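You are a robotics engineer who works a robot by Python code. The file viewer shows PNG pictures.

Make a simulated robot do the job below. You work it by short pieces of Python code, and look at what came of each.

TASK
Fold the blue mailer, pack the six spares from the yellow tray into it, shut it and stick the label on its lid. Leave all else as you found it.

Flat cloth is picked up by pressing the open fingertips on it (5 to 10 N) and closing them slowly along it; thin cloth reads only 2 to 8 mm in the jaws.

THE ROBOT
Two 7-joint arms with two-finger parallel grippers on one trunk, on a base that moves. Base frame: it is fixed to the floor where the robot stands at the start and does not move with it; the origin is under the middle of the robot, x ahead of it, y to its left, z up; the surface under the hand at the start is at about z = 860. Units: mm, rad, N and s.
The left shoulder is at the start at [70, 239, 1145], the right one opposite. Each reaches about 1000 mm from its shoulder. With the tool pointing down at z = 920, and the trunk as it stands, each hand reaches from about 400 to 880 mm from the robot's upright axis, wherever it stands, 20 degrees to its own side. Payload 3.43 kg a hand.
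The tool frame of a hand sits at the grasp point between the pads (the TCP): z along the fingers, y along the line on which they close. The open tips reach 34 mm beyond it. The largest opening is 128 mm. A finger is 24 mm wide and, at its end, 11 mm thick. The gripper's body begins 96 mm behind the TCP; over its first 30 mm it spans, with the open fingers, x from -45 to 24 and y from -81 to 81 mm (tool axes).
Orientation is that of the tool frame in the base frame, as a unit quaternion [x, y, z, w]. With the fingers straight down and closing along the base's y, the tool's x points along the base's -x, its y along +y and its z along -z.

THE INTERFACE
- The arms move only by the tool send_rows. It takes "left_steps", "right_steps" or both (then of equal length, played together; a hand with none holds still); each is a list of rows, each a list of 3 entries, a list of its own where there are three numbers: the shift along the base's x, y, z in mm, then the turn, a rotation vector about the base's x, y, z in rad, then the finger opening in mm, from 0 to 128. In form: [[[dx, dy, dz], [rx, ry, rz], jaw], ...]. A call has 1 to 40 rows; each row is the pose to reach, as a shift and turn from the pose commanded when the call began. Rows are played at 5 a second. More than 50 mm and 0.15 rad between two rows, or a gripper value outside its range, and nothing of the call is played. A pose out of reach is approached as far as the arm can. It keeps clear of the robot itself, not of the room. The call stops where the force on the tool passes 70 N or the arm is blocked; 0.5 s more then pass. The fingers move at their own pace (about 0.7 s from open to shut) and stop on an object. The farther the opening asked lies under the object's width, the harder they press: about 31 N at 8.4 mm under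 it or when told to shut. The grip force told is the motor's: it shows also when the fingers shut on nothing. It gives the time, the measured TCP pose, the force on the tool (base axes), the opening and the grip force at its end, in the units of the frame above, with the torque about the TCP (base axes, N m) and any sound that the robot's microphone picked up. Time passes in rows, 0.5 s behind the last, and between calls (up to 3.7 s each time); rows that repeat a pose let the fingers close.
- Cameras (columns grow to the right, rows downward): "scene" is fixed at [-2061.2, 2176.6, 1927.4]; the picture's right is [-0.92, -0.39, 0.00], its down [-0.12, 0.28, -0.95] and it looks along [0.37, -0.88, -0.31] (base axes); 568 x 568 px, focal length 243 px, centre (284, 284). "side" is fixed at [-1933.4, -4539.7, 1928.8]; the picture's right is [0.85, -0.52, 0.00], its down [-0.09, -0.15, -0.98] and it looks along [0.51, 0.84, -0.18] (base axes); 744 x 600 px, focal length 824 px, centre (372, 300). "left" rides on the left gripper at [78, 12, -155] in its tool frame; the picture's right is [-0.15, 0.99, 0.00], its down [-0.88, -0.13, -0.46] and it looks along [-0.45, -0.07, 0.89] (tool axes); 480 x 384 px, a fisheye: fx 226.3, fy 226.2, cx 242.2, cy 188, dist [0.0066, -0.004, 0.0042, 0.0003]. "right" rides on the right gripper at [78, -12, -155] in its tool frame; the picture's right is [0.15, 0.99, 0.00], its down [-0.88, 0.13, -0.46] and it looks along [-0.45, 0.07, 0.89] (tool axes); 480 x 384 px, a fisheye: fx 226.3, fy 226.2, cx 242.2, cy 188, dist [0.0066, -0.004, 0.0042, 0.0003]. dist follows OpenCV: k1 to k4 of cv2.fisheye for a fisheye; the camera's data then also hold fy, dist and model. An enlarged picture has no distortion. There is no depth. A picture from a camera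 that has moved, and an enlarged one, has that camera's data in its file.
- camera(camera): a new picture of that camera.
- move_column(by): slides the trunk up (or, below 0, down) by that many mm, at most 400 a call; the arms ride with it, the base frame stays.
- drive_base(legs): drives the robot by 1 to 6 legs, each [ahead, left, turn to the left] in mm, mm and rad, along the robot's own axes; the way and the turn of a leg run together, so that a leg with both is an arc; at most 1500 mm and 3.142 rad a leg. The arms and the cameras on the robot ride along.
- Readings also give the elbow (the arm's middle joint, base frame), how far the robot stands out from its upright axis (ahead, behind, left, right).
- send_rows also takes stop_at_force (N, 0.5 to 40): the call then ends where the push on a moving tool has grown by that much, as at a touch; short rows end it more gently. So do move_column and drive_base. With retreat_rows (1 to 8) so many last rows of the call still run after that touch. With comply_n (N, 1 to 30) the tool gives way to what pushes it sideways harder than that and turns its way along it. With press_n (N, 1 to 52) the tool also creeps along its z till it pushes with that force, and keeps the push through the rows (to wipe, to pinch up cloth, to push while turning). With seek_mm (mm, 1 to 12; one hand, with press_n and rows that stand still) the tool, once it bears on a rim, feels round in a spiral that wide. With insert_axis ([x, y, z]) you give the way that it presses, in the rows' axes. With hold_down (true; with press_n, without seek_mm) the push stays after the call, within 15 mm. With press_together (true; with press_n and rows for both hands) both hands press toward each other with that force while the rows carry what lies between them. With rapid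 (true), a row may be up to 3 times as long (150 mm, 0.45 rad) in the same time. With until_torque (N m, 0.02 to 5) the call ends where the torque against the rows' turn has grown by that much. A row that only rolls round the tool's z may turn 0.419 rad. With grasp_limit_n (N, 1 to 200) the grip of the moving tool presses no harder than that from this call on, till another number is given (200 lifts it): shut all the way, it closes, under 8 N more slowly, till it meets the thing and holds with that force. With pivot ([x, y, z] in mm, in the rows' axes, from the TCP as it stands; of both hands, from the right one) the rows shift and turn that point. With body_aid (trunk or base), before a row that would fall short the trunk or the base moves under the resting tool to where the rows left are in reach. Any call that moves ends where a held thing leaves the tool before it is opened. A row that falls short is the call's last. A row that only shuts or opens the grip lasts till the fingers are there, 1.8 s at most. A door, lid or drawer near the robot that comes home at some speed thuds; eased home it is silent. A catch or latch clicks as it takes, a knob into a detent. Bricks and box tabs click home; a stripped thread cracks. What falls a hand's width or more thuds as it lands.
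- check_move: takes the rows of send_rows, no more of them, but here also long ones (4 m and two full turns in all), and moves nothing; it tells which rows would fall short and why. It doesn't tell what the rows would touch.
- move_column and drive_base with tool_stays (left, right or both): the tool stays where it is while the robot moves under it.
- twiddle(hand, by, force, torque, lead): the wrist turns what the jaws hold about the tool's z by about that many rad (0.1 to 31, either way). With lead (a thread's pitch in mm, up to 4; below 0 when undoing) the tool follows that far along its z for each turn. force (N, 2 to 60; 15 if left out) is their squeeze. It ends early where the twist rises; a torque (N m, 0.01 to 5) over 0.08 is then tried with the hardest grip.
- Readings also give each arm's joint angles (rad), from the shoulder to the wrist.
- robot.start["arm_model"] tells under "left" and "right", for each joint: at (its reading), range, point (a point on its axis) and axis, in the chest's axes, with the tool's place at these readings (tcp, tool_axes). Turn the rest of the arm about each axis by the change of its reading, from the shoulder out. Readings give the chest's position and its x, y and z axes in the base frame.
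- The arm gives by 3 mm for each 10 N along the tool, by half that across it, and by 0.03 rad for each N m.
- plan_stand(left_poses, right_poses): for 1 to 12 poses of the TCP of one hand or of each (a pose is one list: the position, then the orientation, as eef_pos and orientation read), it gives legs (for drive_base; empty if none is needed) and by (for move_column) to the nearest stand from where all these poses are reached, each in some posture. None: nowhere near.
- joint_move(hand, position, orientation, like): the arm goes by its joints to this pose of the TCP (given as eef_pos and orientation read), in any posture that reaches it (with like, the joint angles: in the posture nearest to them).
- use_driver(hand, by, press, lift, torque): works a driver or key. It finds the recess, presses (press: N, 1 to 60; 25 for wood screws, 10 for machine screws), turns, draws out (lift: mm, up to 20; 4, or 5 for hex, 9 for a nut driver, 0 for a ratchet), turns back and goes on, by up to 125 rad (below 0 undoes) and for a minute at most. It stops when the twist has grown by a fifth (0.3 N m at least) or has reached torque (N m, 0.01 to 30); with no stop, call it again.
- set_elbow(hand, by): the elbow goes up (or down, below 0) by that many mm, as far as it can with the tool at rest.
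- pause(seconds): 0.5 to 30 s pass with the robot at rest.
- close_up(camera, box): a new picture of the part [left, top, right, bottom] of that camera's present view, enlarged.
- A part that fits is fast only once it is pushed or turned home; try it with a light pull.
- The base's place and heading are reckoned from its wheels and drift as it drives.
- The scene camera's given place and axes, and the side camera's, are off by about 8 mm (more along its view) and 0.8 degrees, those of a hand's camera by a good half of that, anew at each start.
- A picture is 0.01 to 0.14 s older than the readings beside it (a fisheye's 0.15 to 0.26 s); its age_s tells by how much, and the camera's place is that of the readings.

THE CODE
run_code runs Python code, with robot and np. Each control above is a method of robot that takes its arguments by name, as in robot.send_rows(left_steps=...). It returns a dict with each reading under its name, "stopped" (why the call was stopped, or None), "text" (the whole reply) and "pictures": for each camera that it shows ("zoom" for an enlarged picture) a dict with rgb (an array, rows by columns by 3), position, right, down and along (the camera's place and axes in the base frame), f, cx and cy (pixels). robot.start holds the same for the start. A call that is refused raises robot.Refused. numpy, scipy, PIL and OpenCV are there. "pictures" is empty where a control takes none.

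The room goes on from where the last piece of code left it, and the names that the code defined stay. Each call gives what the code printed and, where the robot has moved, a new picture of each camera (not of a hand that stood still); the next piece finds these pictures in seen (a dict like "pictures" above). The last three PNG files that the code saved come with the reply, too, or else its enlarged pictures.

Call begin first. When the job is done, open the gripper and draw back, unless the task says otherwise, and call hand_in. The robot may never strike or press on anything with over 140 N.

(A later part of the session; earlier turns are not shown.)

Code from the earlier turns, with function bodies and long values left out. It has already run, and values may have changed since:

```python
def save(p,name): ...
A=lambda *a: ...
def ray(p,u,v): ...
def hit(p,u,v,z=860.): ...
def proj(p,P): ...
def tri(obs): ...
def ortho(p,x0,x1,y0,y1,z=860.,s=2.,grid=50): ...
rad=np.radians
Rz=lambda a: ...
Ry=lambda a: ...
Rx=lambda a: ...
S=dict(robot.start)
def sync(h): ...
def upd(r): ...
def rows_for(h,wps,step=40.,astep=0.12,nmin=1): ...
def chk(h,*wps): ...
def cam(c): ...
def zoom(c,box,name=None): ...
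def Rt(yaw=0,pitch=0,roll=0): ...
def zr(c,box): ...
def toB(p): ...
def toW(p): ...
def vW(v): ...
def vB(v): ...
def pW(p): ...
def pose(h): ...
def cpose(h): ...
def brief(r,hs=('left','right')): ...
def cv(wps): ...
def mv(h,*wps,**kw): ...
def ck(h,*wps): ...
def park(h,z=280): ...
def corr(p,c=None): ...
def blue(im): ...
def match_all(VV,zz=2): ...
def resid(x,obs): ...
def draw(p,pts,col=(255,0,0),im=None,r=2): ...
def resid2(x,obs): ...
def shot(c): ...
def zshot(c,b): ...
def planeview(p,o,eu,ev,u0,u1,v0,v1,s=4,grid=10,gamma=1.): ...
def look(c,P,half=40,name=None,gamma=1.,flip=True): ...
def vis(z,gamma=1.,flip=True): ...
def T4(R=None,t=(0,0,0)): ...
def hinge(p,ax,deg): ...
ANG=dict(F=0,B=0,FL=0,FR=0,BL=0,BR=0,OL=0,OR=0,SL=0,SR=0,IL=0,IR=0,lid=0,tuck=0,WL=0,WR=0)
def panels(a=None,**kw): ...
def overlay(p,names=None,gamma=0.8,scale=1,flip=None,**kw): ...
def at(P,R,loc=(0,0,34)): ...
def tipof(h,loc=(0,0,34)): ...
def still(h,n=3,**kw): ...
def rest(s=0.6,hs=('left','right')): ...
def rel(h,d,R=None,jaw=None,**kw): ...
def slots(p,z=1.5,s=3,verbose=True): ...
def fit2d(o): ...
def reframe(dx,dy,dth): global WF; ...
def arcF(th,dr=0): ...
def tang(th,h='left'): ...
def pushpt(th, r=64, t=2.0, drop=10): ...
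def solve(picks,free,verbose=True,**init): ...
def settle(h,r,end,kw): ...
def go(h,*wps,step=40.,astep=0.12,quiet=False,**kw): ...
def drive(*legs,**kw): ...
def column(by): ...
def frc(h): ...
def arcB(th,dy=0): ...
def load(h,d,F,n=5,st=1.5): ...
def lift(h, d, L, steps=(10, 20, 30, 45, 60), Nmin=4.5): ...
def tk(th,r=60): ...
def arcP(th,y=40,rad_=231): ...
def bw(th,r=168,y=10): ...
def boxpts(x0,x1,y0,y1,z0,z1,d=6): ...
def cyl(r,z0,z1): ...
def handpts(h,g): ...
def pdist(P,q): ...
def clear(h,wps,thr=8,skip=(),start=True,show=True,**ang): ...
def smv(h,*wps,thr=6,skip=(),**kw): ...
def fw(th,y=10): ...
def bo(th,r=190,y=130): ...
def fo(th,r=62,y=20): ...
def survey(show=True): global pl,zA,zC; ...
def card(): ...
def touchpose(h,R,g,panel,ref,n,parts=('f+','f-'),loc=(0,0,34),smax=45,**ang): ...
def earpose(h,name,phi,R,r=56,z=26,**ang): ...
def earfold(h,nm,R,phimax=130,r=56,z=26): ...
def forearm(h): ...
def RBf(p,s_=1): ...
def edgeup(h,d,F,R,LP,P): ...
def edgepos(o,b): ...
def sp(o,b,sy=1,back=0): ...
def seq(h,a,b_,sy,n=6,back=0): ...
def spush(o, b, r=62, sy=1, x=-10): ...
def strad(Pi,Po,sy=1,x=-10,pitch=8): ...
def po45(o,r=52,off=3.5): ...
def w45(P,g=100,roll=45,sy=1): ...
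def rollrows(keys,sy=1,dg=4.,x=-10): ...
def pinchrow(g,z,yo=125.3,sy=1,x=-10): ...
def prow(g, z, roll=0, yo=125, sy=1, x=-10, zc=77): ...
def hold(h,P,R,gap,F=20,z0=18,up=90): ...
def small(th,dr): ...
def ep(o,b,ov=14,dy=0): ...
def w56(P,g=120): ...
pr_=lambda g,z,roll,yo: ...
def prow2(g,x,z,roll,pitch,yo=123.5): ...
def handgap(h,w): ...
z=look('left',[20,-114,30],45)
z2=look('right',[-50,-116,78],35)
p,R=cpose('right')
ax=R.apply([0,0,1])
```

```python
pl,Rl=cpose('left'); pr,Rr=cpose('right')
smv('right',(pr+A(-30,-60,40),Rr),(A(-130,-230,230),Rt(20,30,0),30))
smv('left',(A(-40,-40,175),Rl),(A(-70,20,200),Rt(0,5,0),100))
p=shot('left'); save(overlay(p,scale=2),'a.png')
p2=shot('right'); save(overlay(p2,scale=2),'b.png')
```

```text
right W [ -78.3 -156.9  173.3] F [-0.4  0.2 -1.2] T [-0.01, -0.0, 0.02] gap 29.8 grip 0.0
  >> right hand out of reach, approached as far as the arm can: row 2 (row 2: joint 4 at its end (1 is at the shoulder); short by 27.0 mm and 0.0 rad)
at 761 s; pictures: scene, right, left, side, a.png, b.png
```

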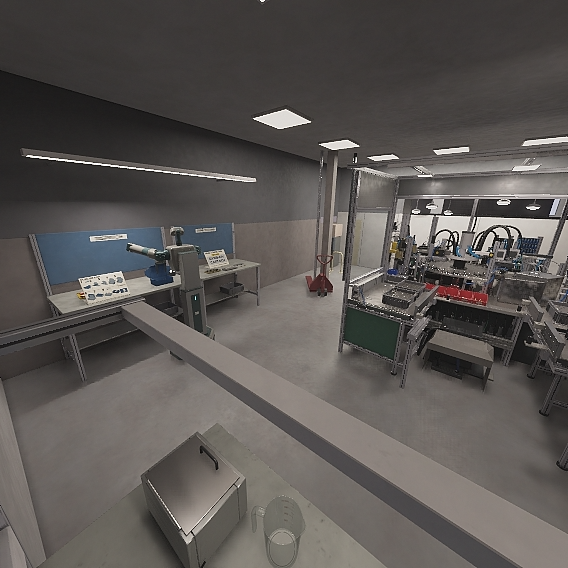

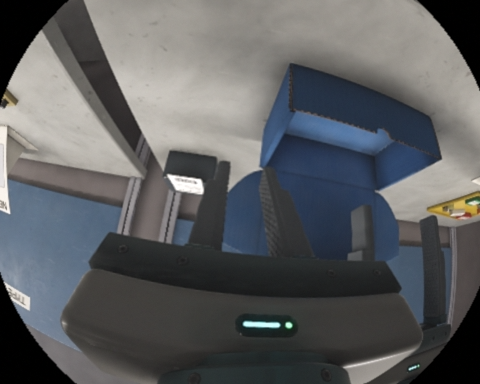

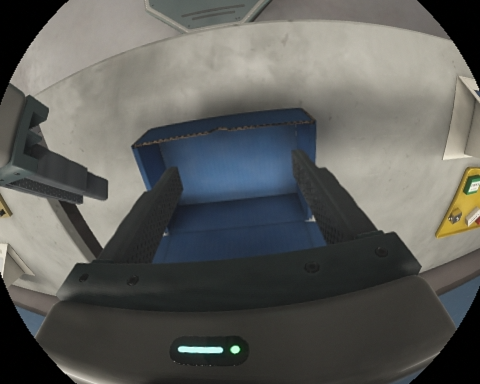

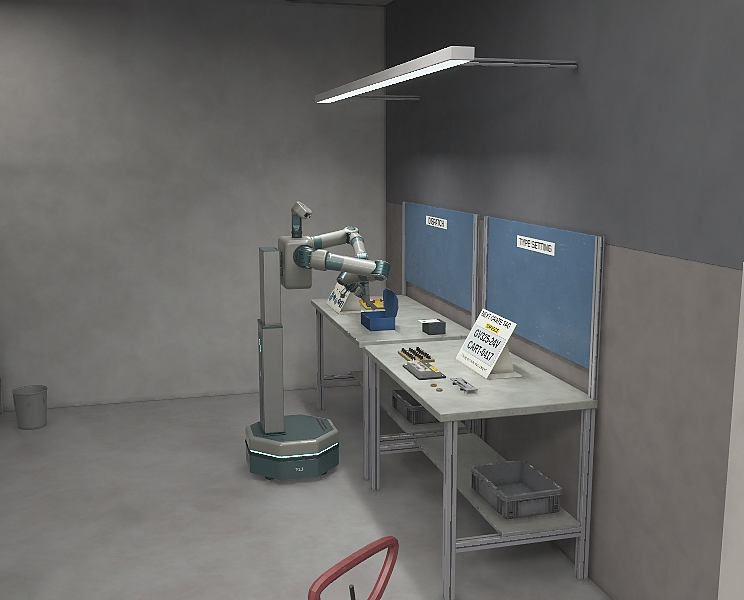

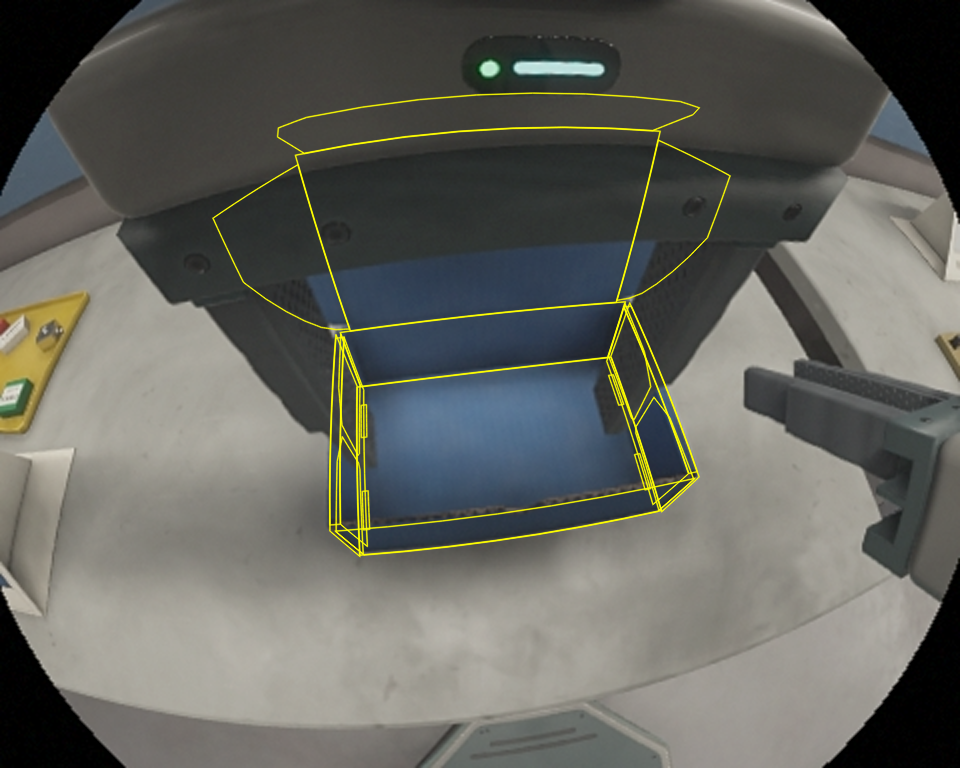

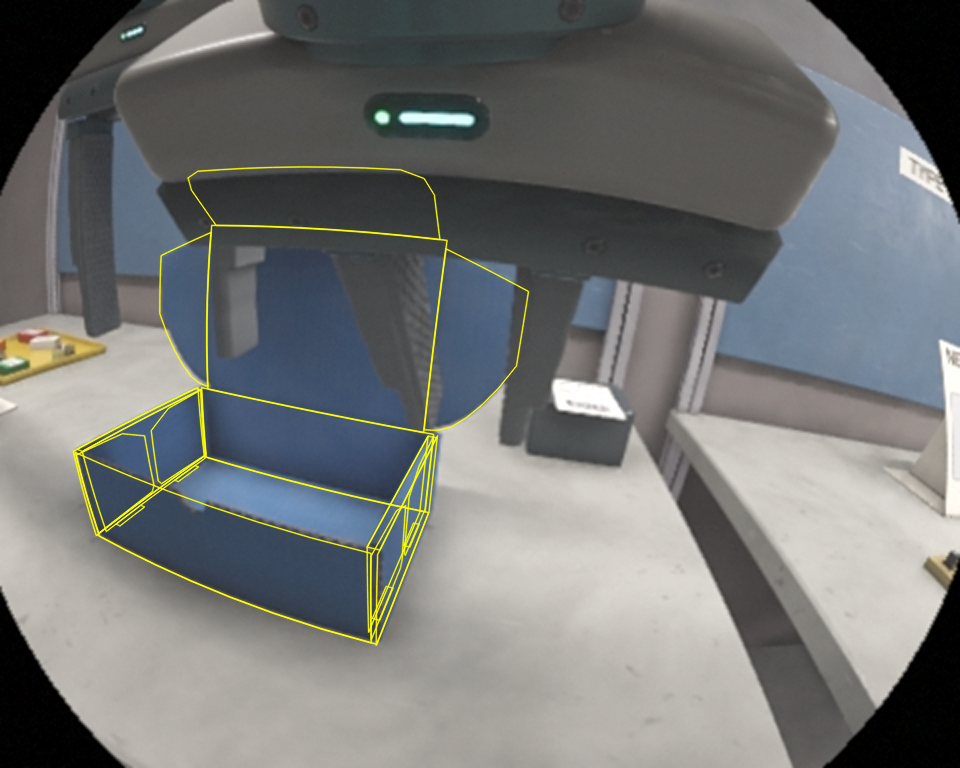

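```python
sync('left'); sync('right')
smv('left',(A(-70,20,200),Rt(0,25,0),128))
smv('right',(A(-60,-240,200),Rt(20,25,0),128))
z1=look('left',A(0,0,40),half=120); z2=look('right',A(20,0,80),half=120)
save(overlay(z1,names=['F','B','lid','SL','SR','WL','WR']),'a.png'); save(overlay(z2,names=['F','B','lid','SL','SR','WL','WR']),'b.png')
save(vis(z1,0.6,True),'c.png')
print(z1['rgb'].shape)
```

```text
right W [ -78.  -157.   174.7] F [ 0.2  0.2 -0.3] T [0.03, 0.03, 0.0] gap 128.0 grip 0.1
  >> right hand out of reach, approached as far as the arm can: row 1 (row 1: joint 4 at its end (1 is at the shoulder); short by 16.0 mm and 0.087 rad)
(480, 480, 3)
at 763 s; pictures: scene, right, left, side, a.png, b.png, c.png
```

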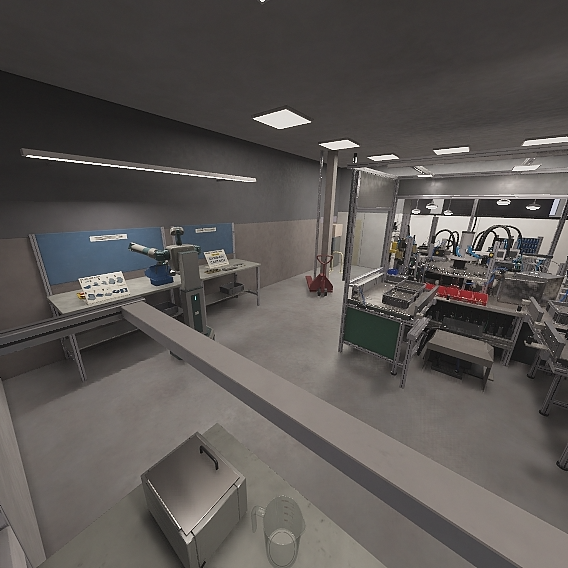

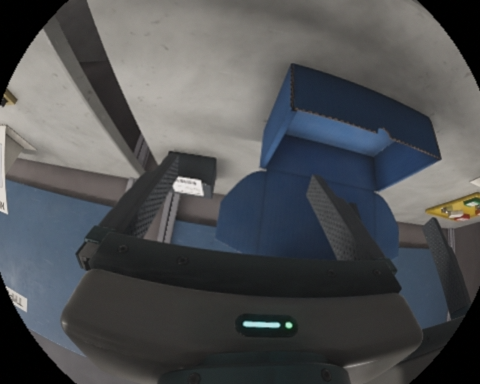

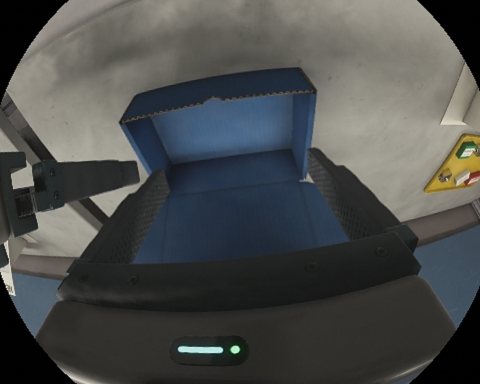

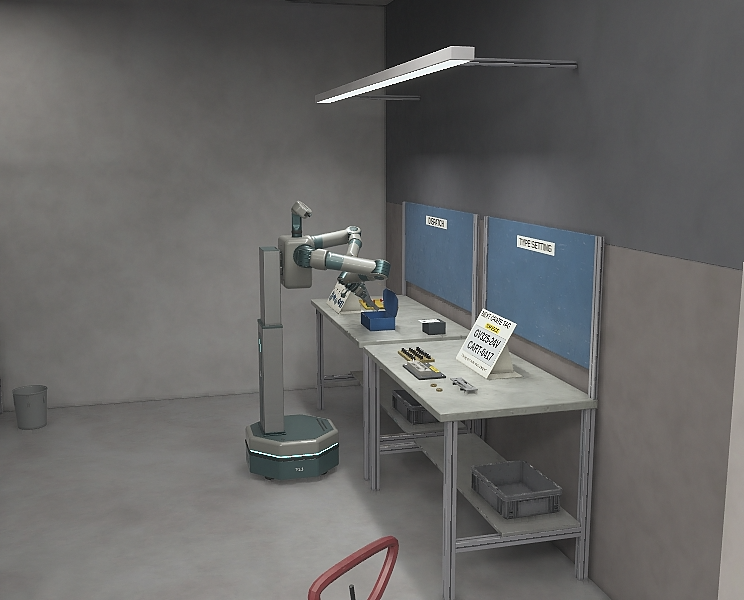

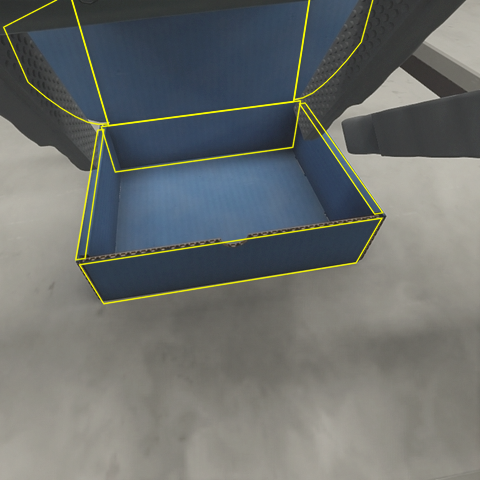

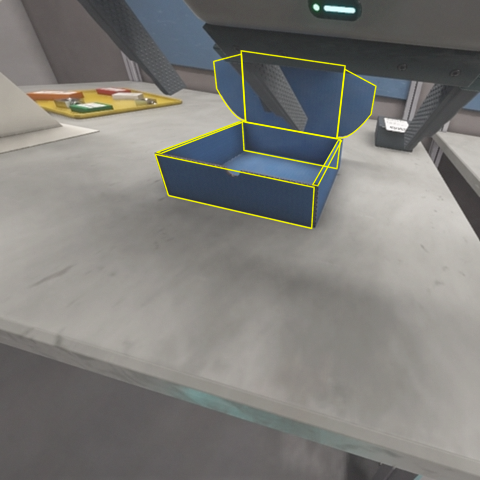

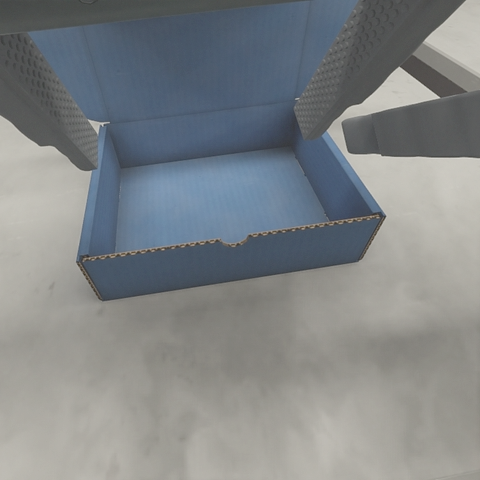

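```python
sync('left'); sync('right')
smv('left',(A(-50,120,230),Rt(-20,10,0),50))
smv('left',(A(0,175,275),Rt(-60,0,0),50),(A(82,166,265),Rt(-90,0,0),50))
print(forearm('left'))
smv('right',(A(-45,-130,150),Rt(0,10,0),70),(A(-35,-45,140),Rt(0,0,0),70))
print(pose('left')[0],pose('right')[0])
z1=look('left',A(80,140,190),half=90); save(overlay(z1,names=['F','B','lid','SL','SR','WL','WR','tuck'],scale=2),'a.png')
```

```text
279
[ 82.4 166.  265.3] [-35.7 -45.9 141.3]
at 771 s; pictures: scene, right, left, side, a.png
```

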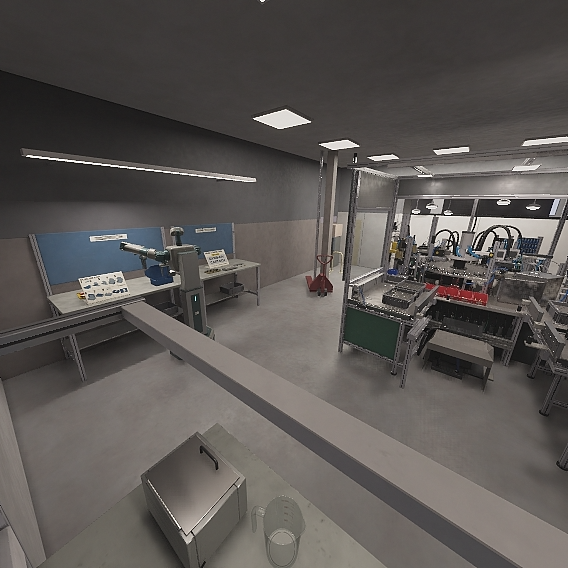

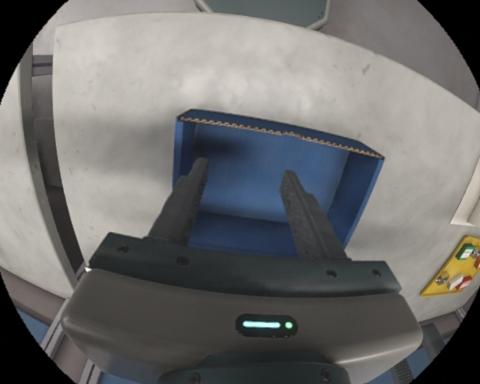

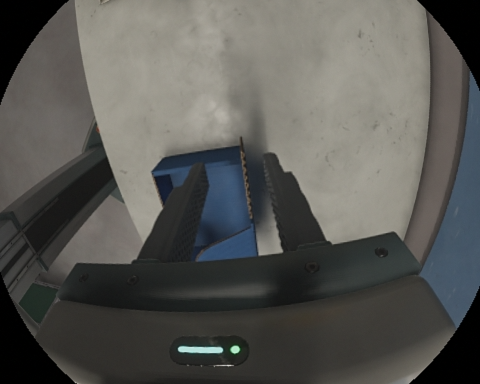

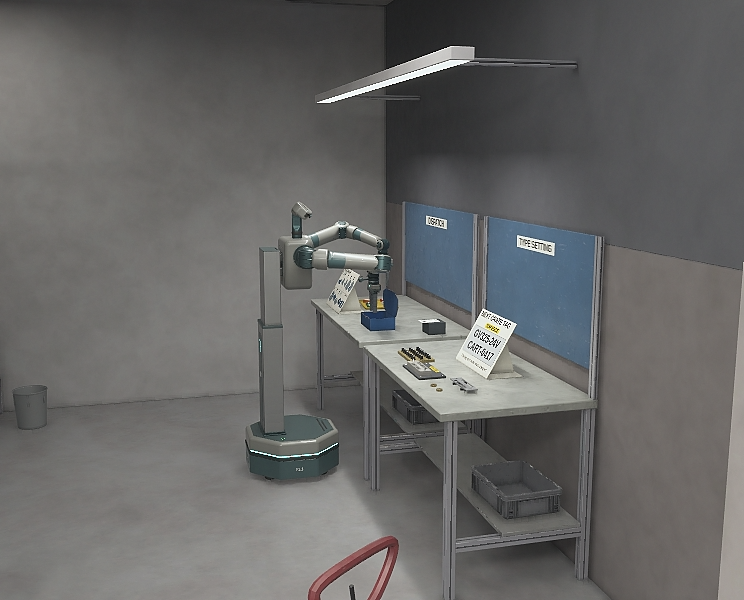

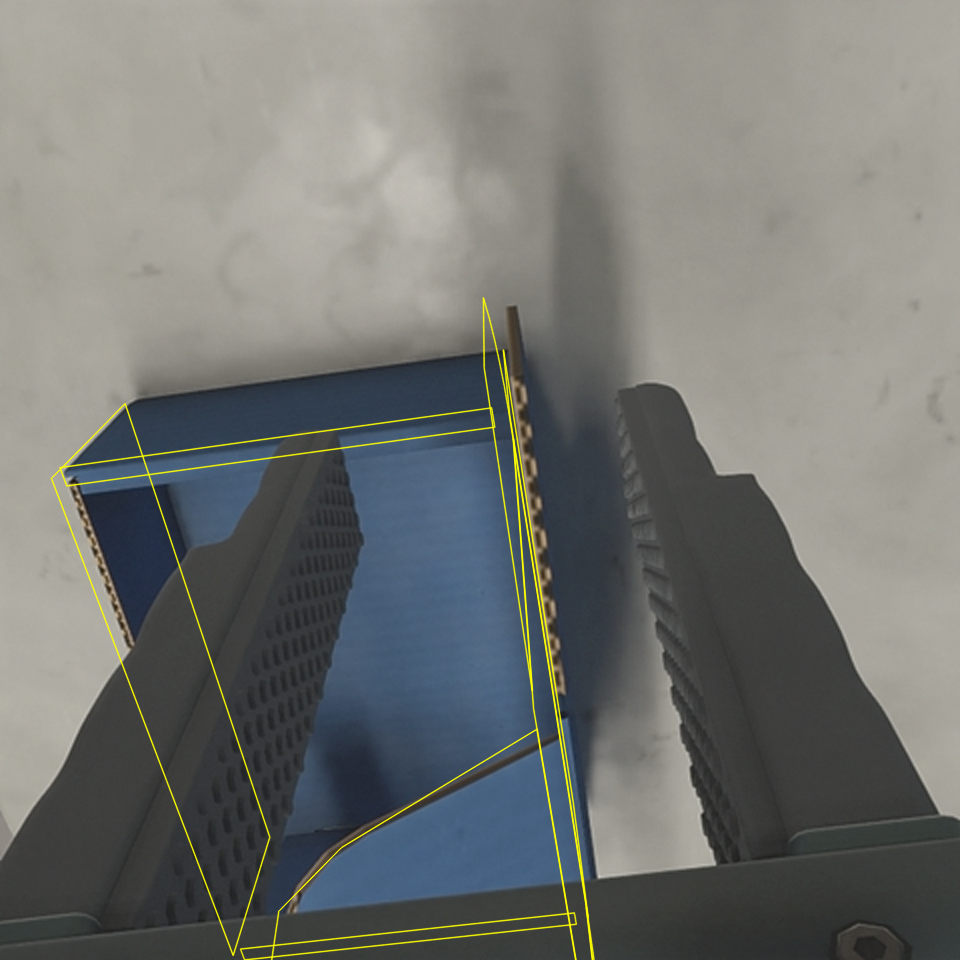

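```python
def s2(u,v,k=2): return ((u+0.5)/k-0.5,(v+0.5)/k-0.5)
picks=[(z1,*s2(517,376),'WL',7),(z1,*s2(512,307),'WL',6),(z1,*s2(560,692),'WL',8),(z1,*s2(74,482),'F',2),(z1,*s2(560,738),'tuck',7),(z1,*s2(133,402),'F',3),(z1,*s2(290,908),'tuck',4)]
o=solve(picks,['dx','dy','lid','WL','tuck'])
r=hold('right',A(-35,-45,0),Rt(0,0,0),70,F=20,up=100)
```

```text
{'dx': 5.7, 'dy': -2.7, 'lid': -0.1, 'WL': -0.0, 'tuck': 74.9} res [ 0.9 -0.6 -1.4 -1.4  3.   2.1 -2.4  0.4  5.8 -1.7  3.5  2.7 -8.6  1.2]
right W [-35.6 -46.3  36.7] F [-0.5  0.8 -0.5] T [0.01, 0.03, 0.0] gap 70.6 grip 0.0
STOPPED stopped in row 9 (right hand): the force on the tool changed by as much as was asked; the commanded pose now lies on the row's line, as far along as the tool got
right W [-35.9 -46.2  36.4] F [-3.8 -3.1 18.7] T [-0.09, 0.05, -0.02] gap 70.6 grip 0.0
at 776 s; pictures: scene, right, side
```

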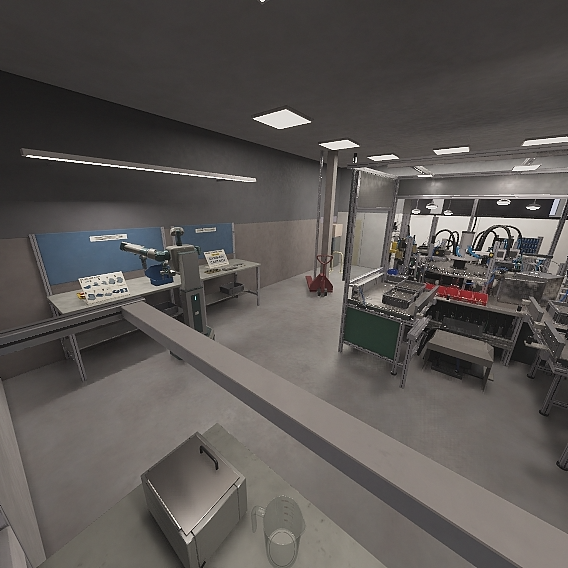

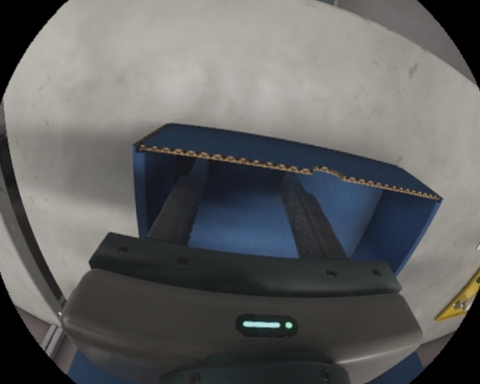

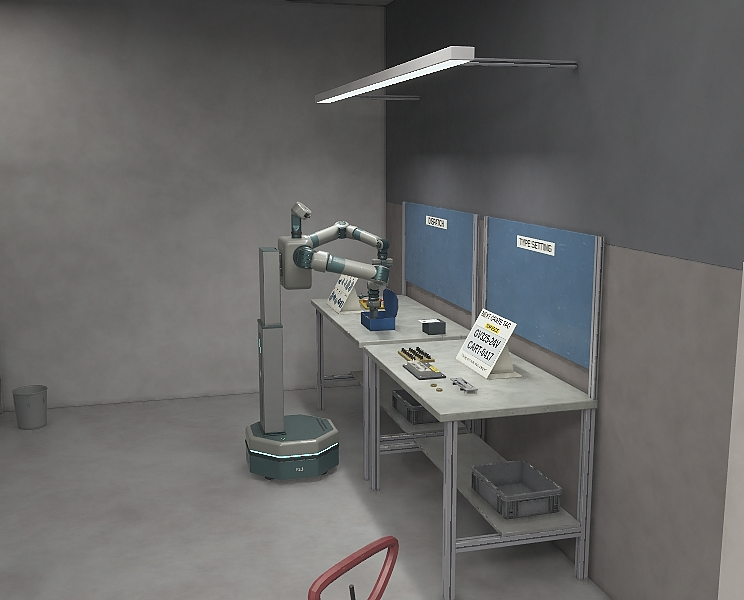

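```python
HL=A(88,108,0)
def wingpose(sy,H,a,s=52,z=178,da=0):
    d=Rz(sy*a).apply([0,sy,0]); R=Rt(-90*sy+sy*(a+da),0,0)
    return at(H+d*s+A(0,0,z),R),R
p,R=wingpose(1,HL,0)
mv('left',(p+A(0,0,45),R,30),quiet=True)
mv('left',(p,R,30),step=8,stop_at_force=4)
mv('left',(None,None,6,5))
for a in (10,20,30):
    mv('left',wingpose(1,HL,a),astep=0.06,stop_at_force=10)
print(frc('right'))
```

```text
left W [ 88.4 158.5 211. ] F [ 0.   0.3 -0.8] T [-0.0, 0.01, -0.03] gap 30.3 grip 0.2
left W [ 88.3 158.4 211.5] F [-0.4  0.5  0. ] T [-0.0, 0.01, 0.01] gap 6.2 grip 0.1
left W [ 77.4 161.3 212. ] F [0.5 0.1 0.1] T [0.02, -0.05, 0.02] gap 6.6 grip 1.1
left W [ 70.  156.7 210.8] F [0.4 2.3 0.5] T [0.01, -0.08, -0.02] gap 6.8 grip 1.4
left W [ 64.2 153.3 212.5] F [2.4 1.6 0.3] T [0.02, -0.13, -0.07] gap 6.9 grip 1.1
[-3.2 -4.  20.2]
at 786 s; pictures: scene, left, side
```

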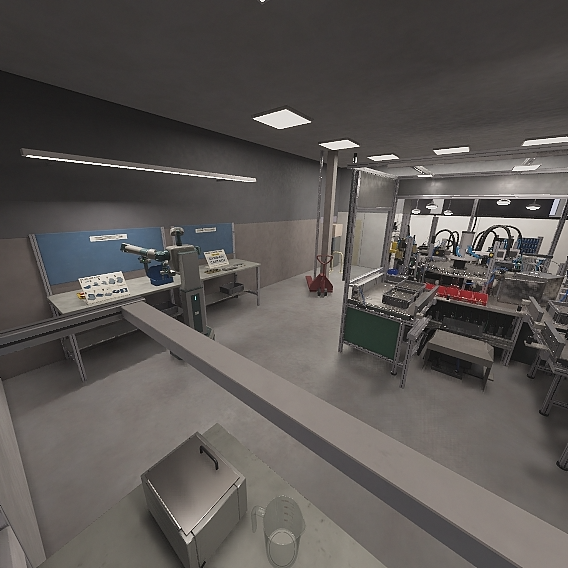

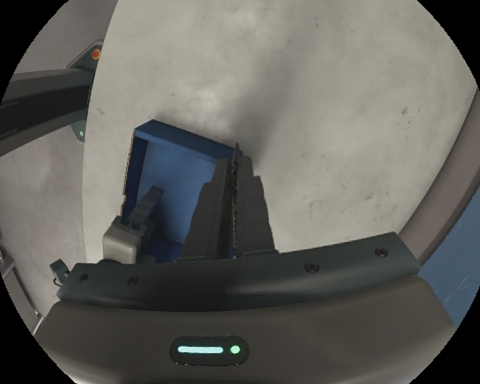

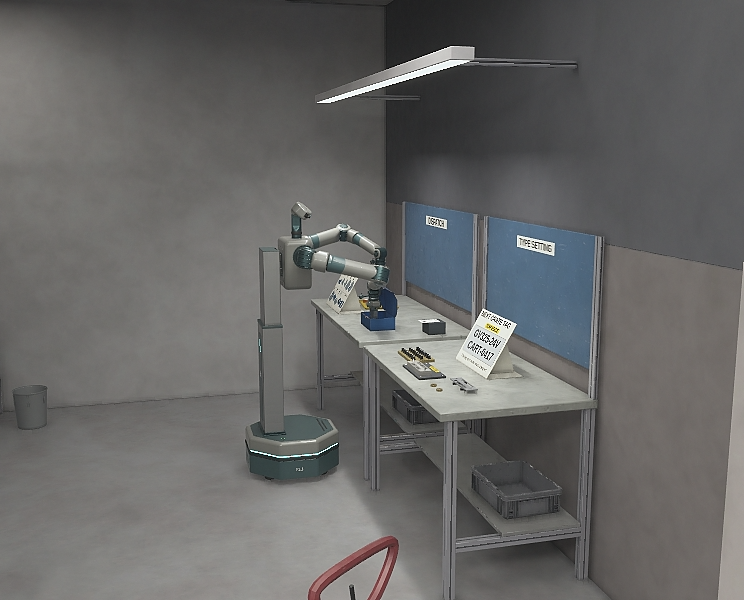

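```python
for a in (40,50,60,68,75):
    r=mv('left',wingpose(1,HL,a),astep=0.06,stop_at_force=10)
    if r['stopped']: break
print(frc('right'), handgap('left',(None,None,None)) if False else '')
z1=look('left',A(60,110,190),half=110); save(overlay(z1,names=['F','B','lid','SL','SR','WL','WR','tuck'],scale=2,WL=70),'a.png')
```

```text
left W [ 56.5 147.5 214.1] F [1.1 1.7 0.1] T [0.06, -0.09, -0.01] gap 6.7 grip 1.9
left W [ 49.  142.6 212.6] F [0.6 3.4 1.1] T [0.1, -0.0, -0.01] gap 6.4 grip 1.0
left W [ 42.8 132.5 211.9] F [ 1.3  2.4 -0.4] T [0.08, -0.07, 0.0] gap 6.4 grip 0.9
left W [ 41.6 127.4 211.4] F [ 0.9  1.7 -1.4] T [0.09, -0.08, 0.0] gap 6.4 grip 1.1
left W [ 38.6 124.4 213.4] F [2.2 6.1 0.4] T [-0.21, -0.1, -0.01] gap 5.5 grip 0.0
[-2.4 -6.1 21.1]
at 791 s; pictures: scene, left, side, a.png
```

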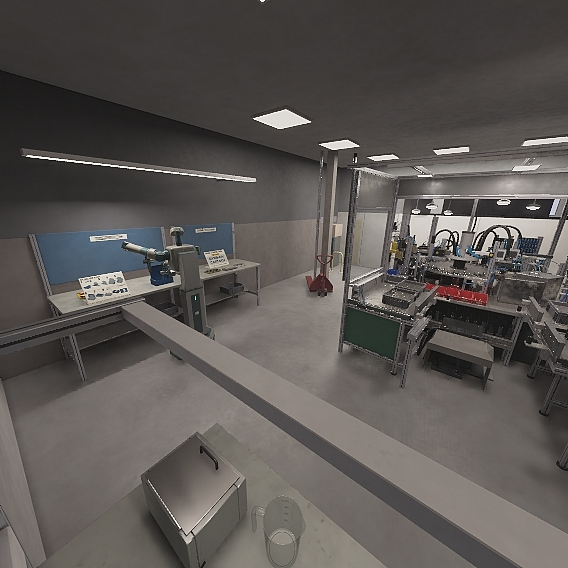

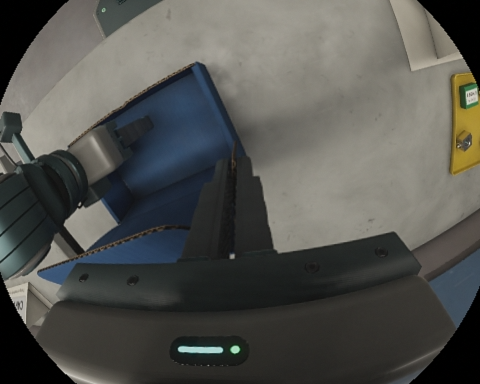

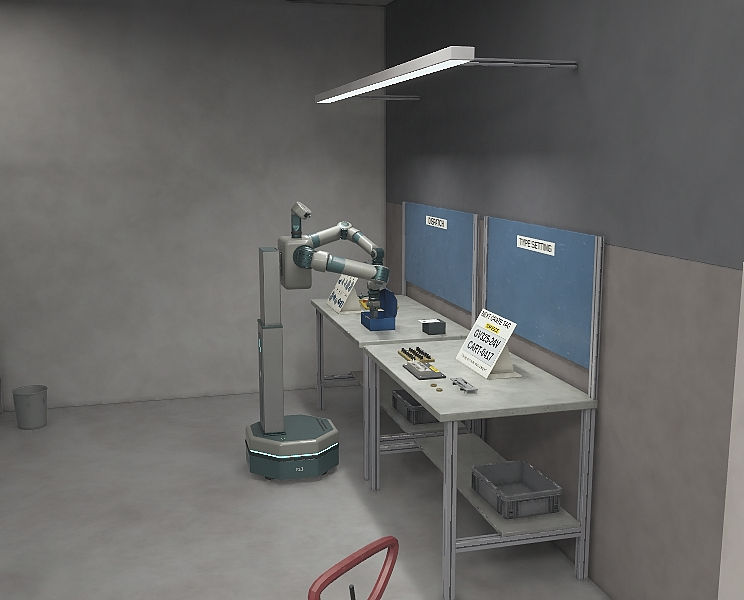

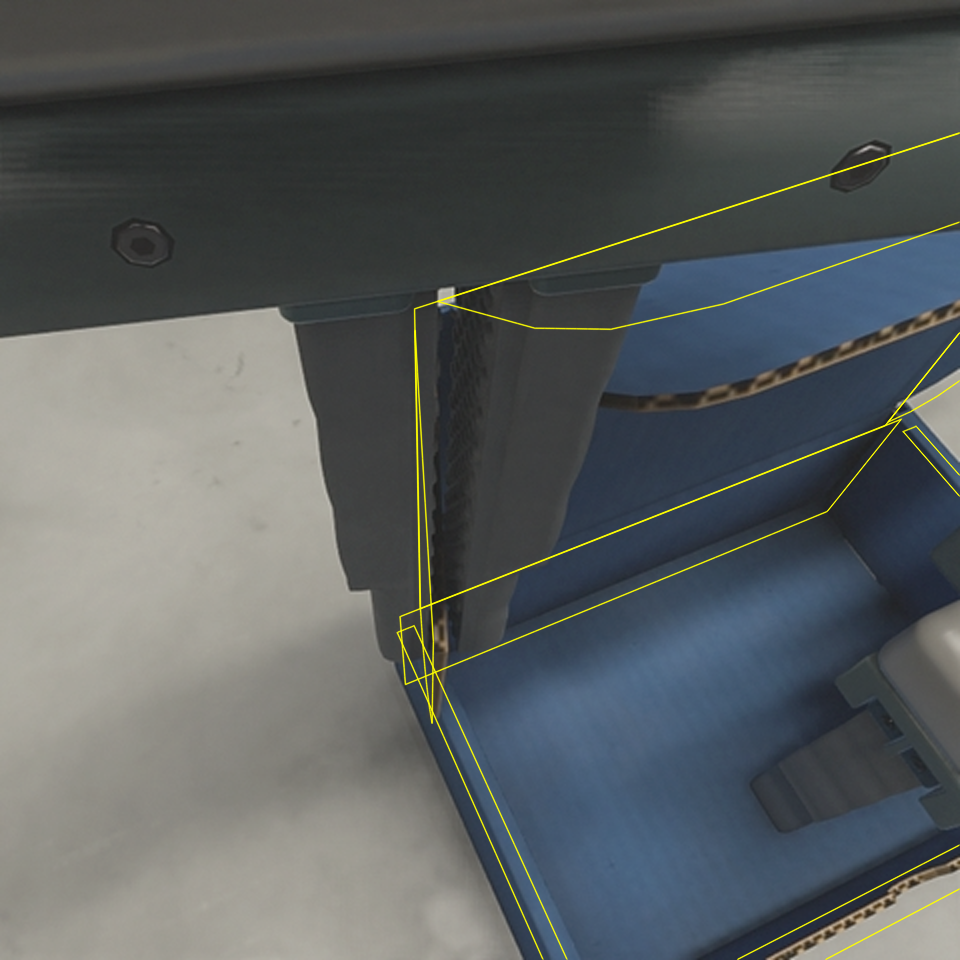

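```python
ANG['tuck']=72
for a in (65,55,45): mv('left',wingpose(1,HL,a),astep=0.08,quiet=True)
mv('left',(None,None,24,4))
rel('left',[0,0,50],step=12,quiet=True)
ANG['WL']=42
Rp=Rt(-75,40,0)
smv('left',(A(50,215,250),Rt(-60,15,0),24),(at(A(70,190,165),Rp),Rp,0),thr=4)
print(forearm('left'))
z1=look('left',A(60,130,160),half=100); save(overlay(z1,names=['F','B','lid','SL','SR','WL','WR','tuck'],scale=2),'a.png')
```

```text
left W [ 52.7 144.7 211. ] F [ 0.9 -0.1  0. ] T [0.0, 0.0, 0.02] gap 23.9 grip 0.1
101
at 800 s; pictures: scene, left, side, a.png
```

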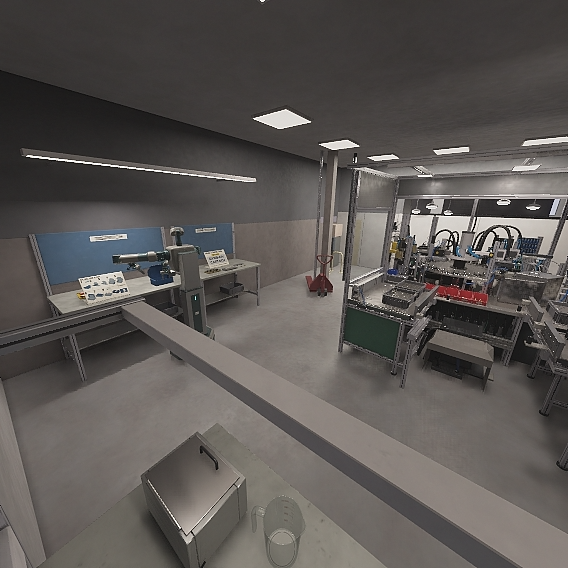

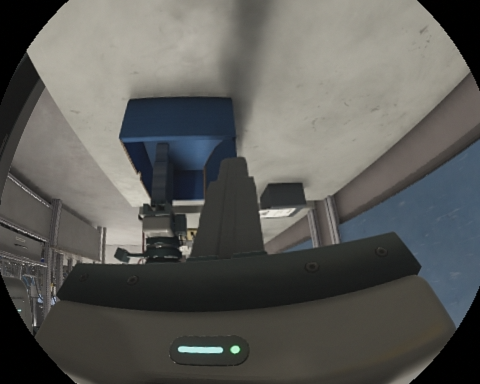

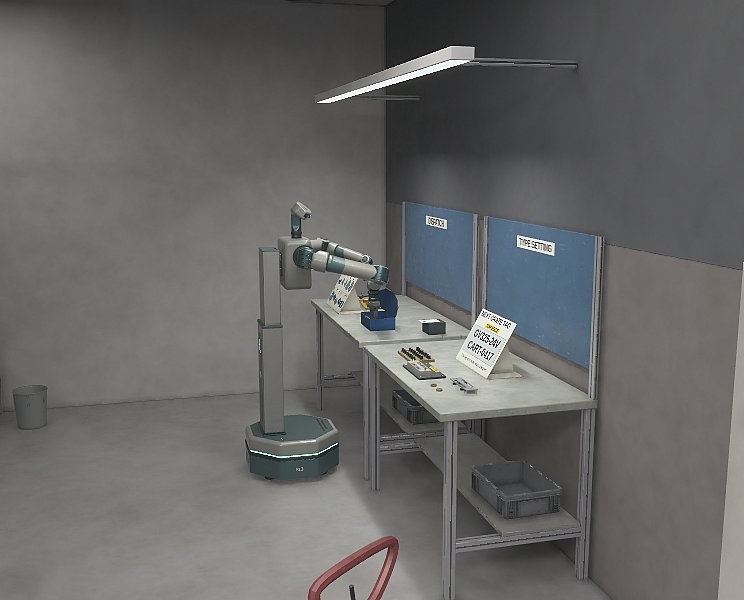

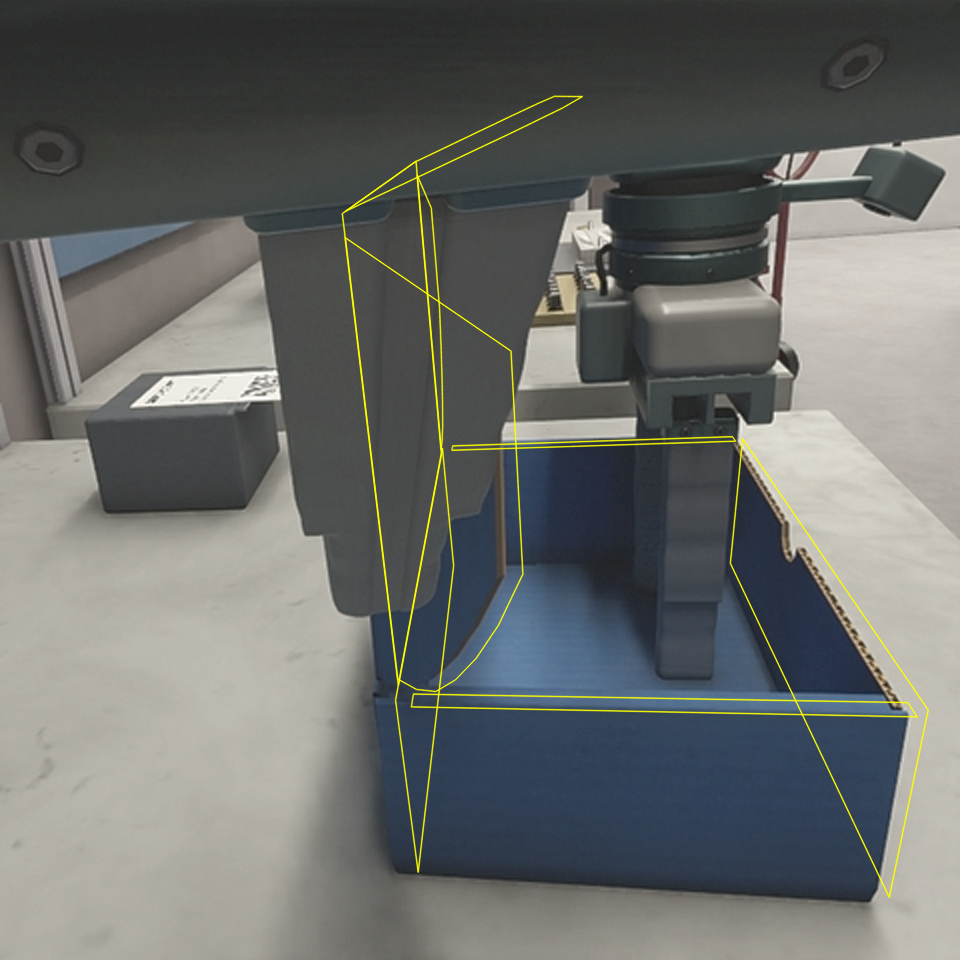

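```python
picks=[(z1,*s2(960-877,960-898),'OL',0),(z1,*s2(960-395,960-872),'OL',3),(z1,*s2(960-910,960-713),'OL',1),(z1,*s2(960-374,960-696),'OL',2),(z1,*s2(960-501,960-574),'WL',6)]
o=solve(picks,['dx','dy','dth','WL'])
def pushpose(sy,H,a,R,s=46,z=156,flush=105):
    d=Rz(sy*a).apply([0,sy,0]); n=Rz(sy*a).apply([1,0,0])
    P=H+d*s+n*(1.5+11*abs(np.sin(rad(a-flush))))+A(0,0,z)
    return at(P,R,loc=(-12,0,34)),R
mv('left',pushpose(1,HL,25,Rp),step=8,stop_at_force=5)
for a in (45,60,75,90,105,115,125):
    r=mv('left',pushpose(1,HL,a,Rp),step=5,stop_at_force=10)
    if r['stopped']: break
z1=look('left',A(50,90,160),half=100); save(overlay(z1,names=['F','B','lid','SL','SR','WL','WR','tuck'],scale=2,WL=125),'a.png')
```

```text
{'dx': 5.6, 'dy': -2.3, 'dth': -0.4, 'WL': 42.6} res [ 1.6 -1.5 -1.6 -0.5  1.8 -0.3 -3.8 -2.8  1.1  2.4]
left W [ 72.1 183.8 175.2] F [ 0.7  0.1 -0.5] T [0.01, 0.0, 0.0] gap 0.0 grip 24.6
left W [ 55.9 178.9 174.6] F [-0.9 -0.2  0.1] T [0.02, -0.01, 0.0] gap 0.0 grip 24.7
left W [ 44.3 170.7 172.5] F [ 0.3  0.5 -0.8] T [0.03, -0.02, 0.0] gap 0.0 grip 24.8
left W [ 37.8 156.6 174.4] F [ 1.6  0.9 -0.9] T [0.05, -0.03, 0.06] gap 0.0 grip 24.1
left W [ 33.8 143.3 174.2] F [ 1.1  2.  -0.8] T [0.07, -0.06, 0.02] gap 0.0 grip 24.3
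left W [ 33.3 129.1 175.2] F [-0.7  2.1  0. ] T [0.06, -0.01, 0.0] gap 0.0 grip 24.1
left W [ 37.9 122.8 175.1] F [-1.   1.9  0.7] T [0.03, 0.03, 0.03] gap 0.0 grip 24.1
left W [ 37.8 117.3 175.7] F [-0.5  3.   0.6] T [0.04, -0.01, 0.04] gap 0.0 grip 23.8
at 810 s; pictures: scene, left, side, a.png
```

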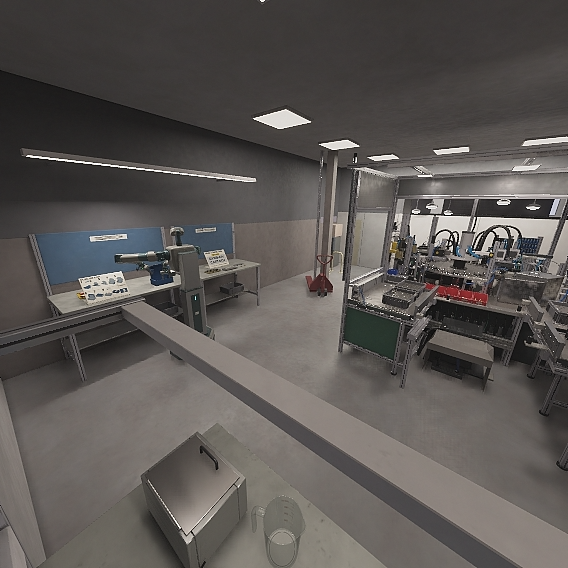

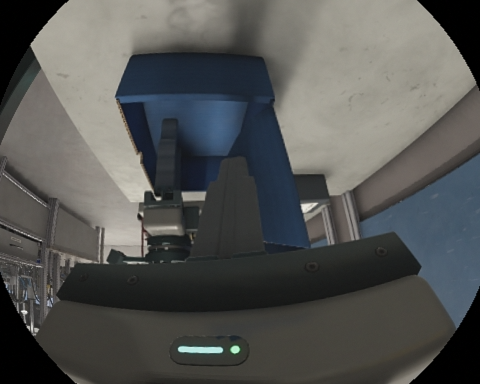

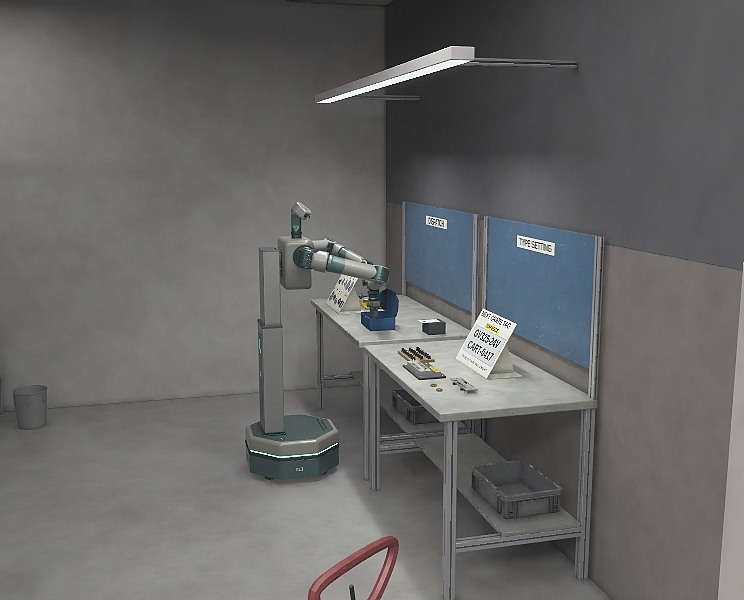

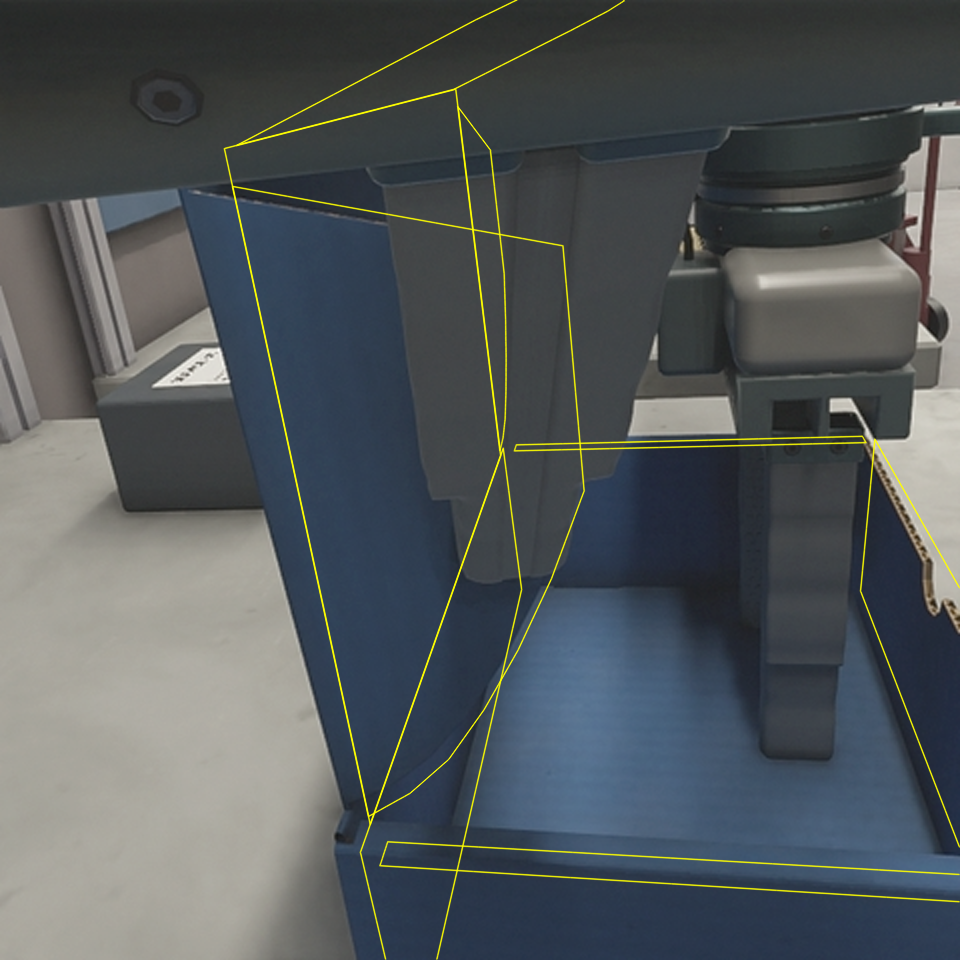

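```python
mv('left',pushpose(1,HL,133,Rp),step=3,stop_at_force=10)
for a in (120,105,90,75): mv('left',pushpose(1,HL,a,Rp),step=5,quiet=True)
Rv=Rt(-10,25,0)
smv('left',(at(A(30,160,165),Rp),Rp),skip=('WL',))
ANG['WL']=88
smv('left',(A(-20,170,215),Rt(-40,30,0),90),(A(-45,110,235),Rt(0,20,0),100))
z1=look('left',A(50,100,160),half=70); save(overlay(z1,names=['B','lid','SL','WL','tuck'],scale=2),'a.png')
```

```text
left W [ 41.5 114.2 176.8] F [-0.4  2.7  1.1] T [0.03, 0.01, 0.04] gap 0.0 grip 24.7
at 819 s; pictures: scene, left, side, a.png
```

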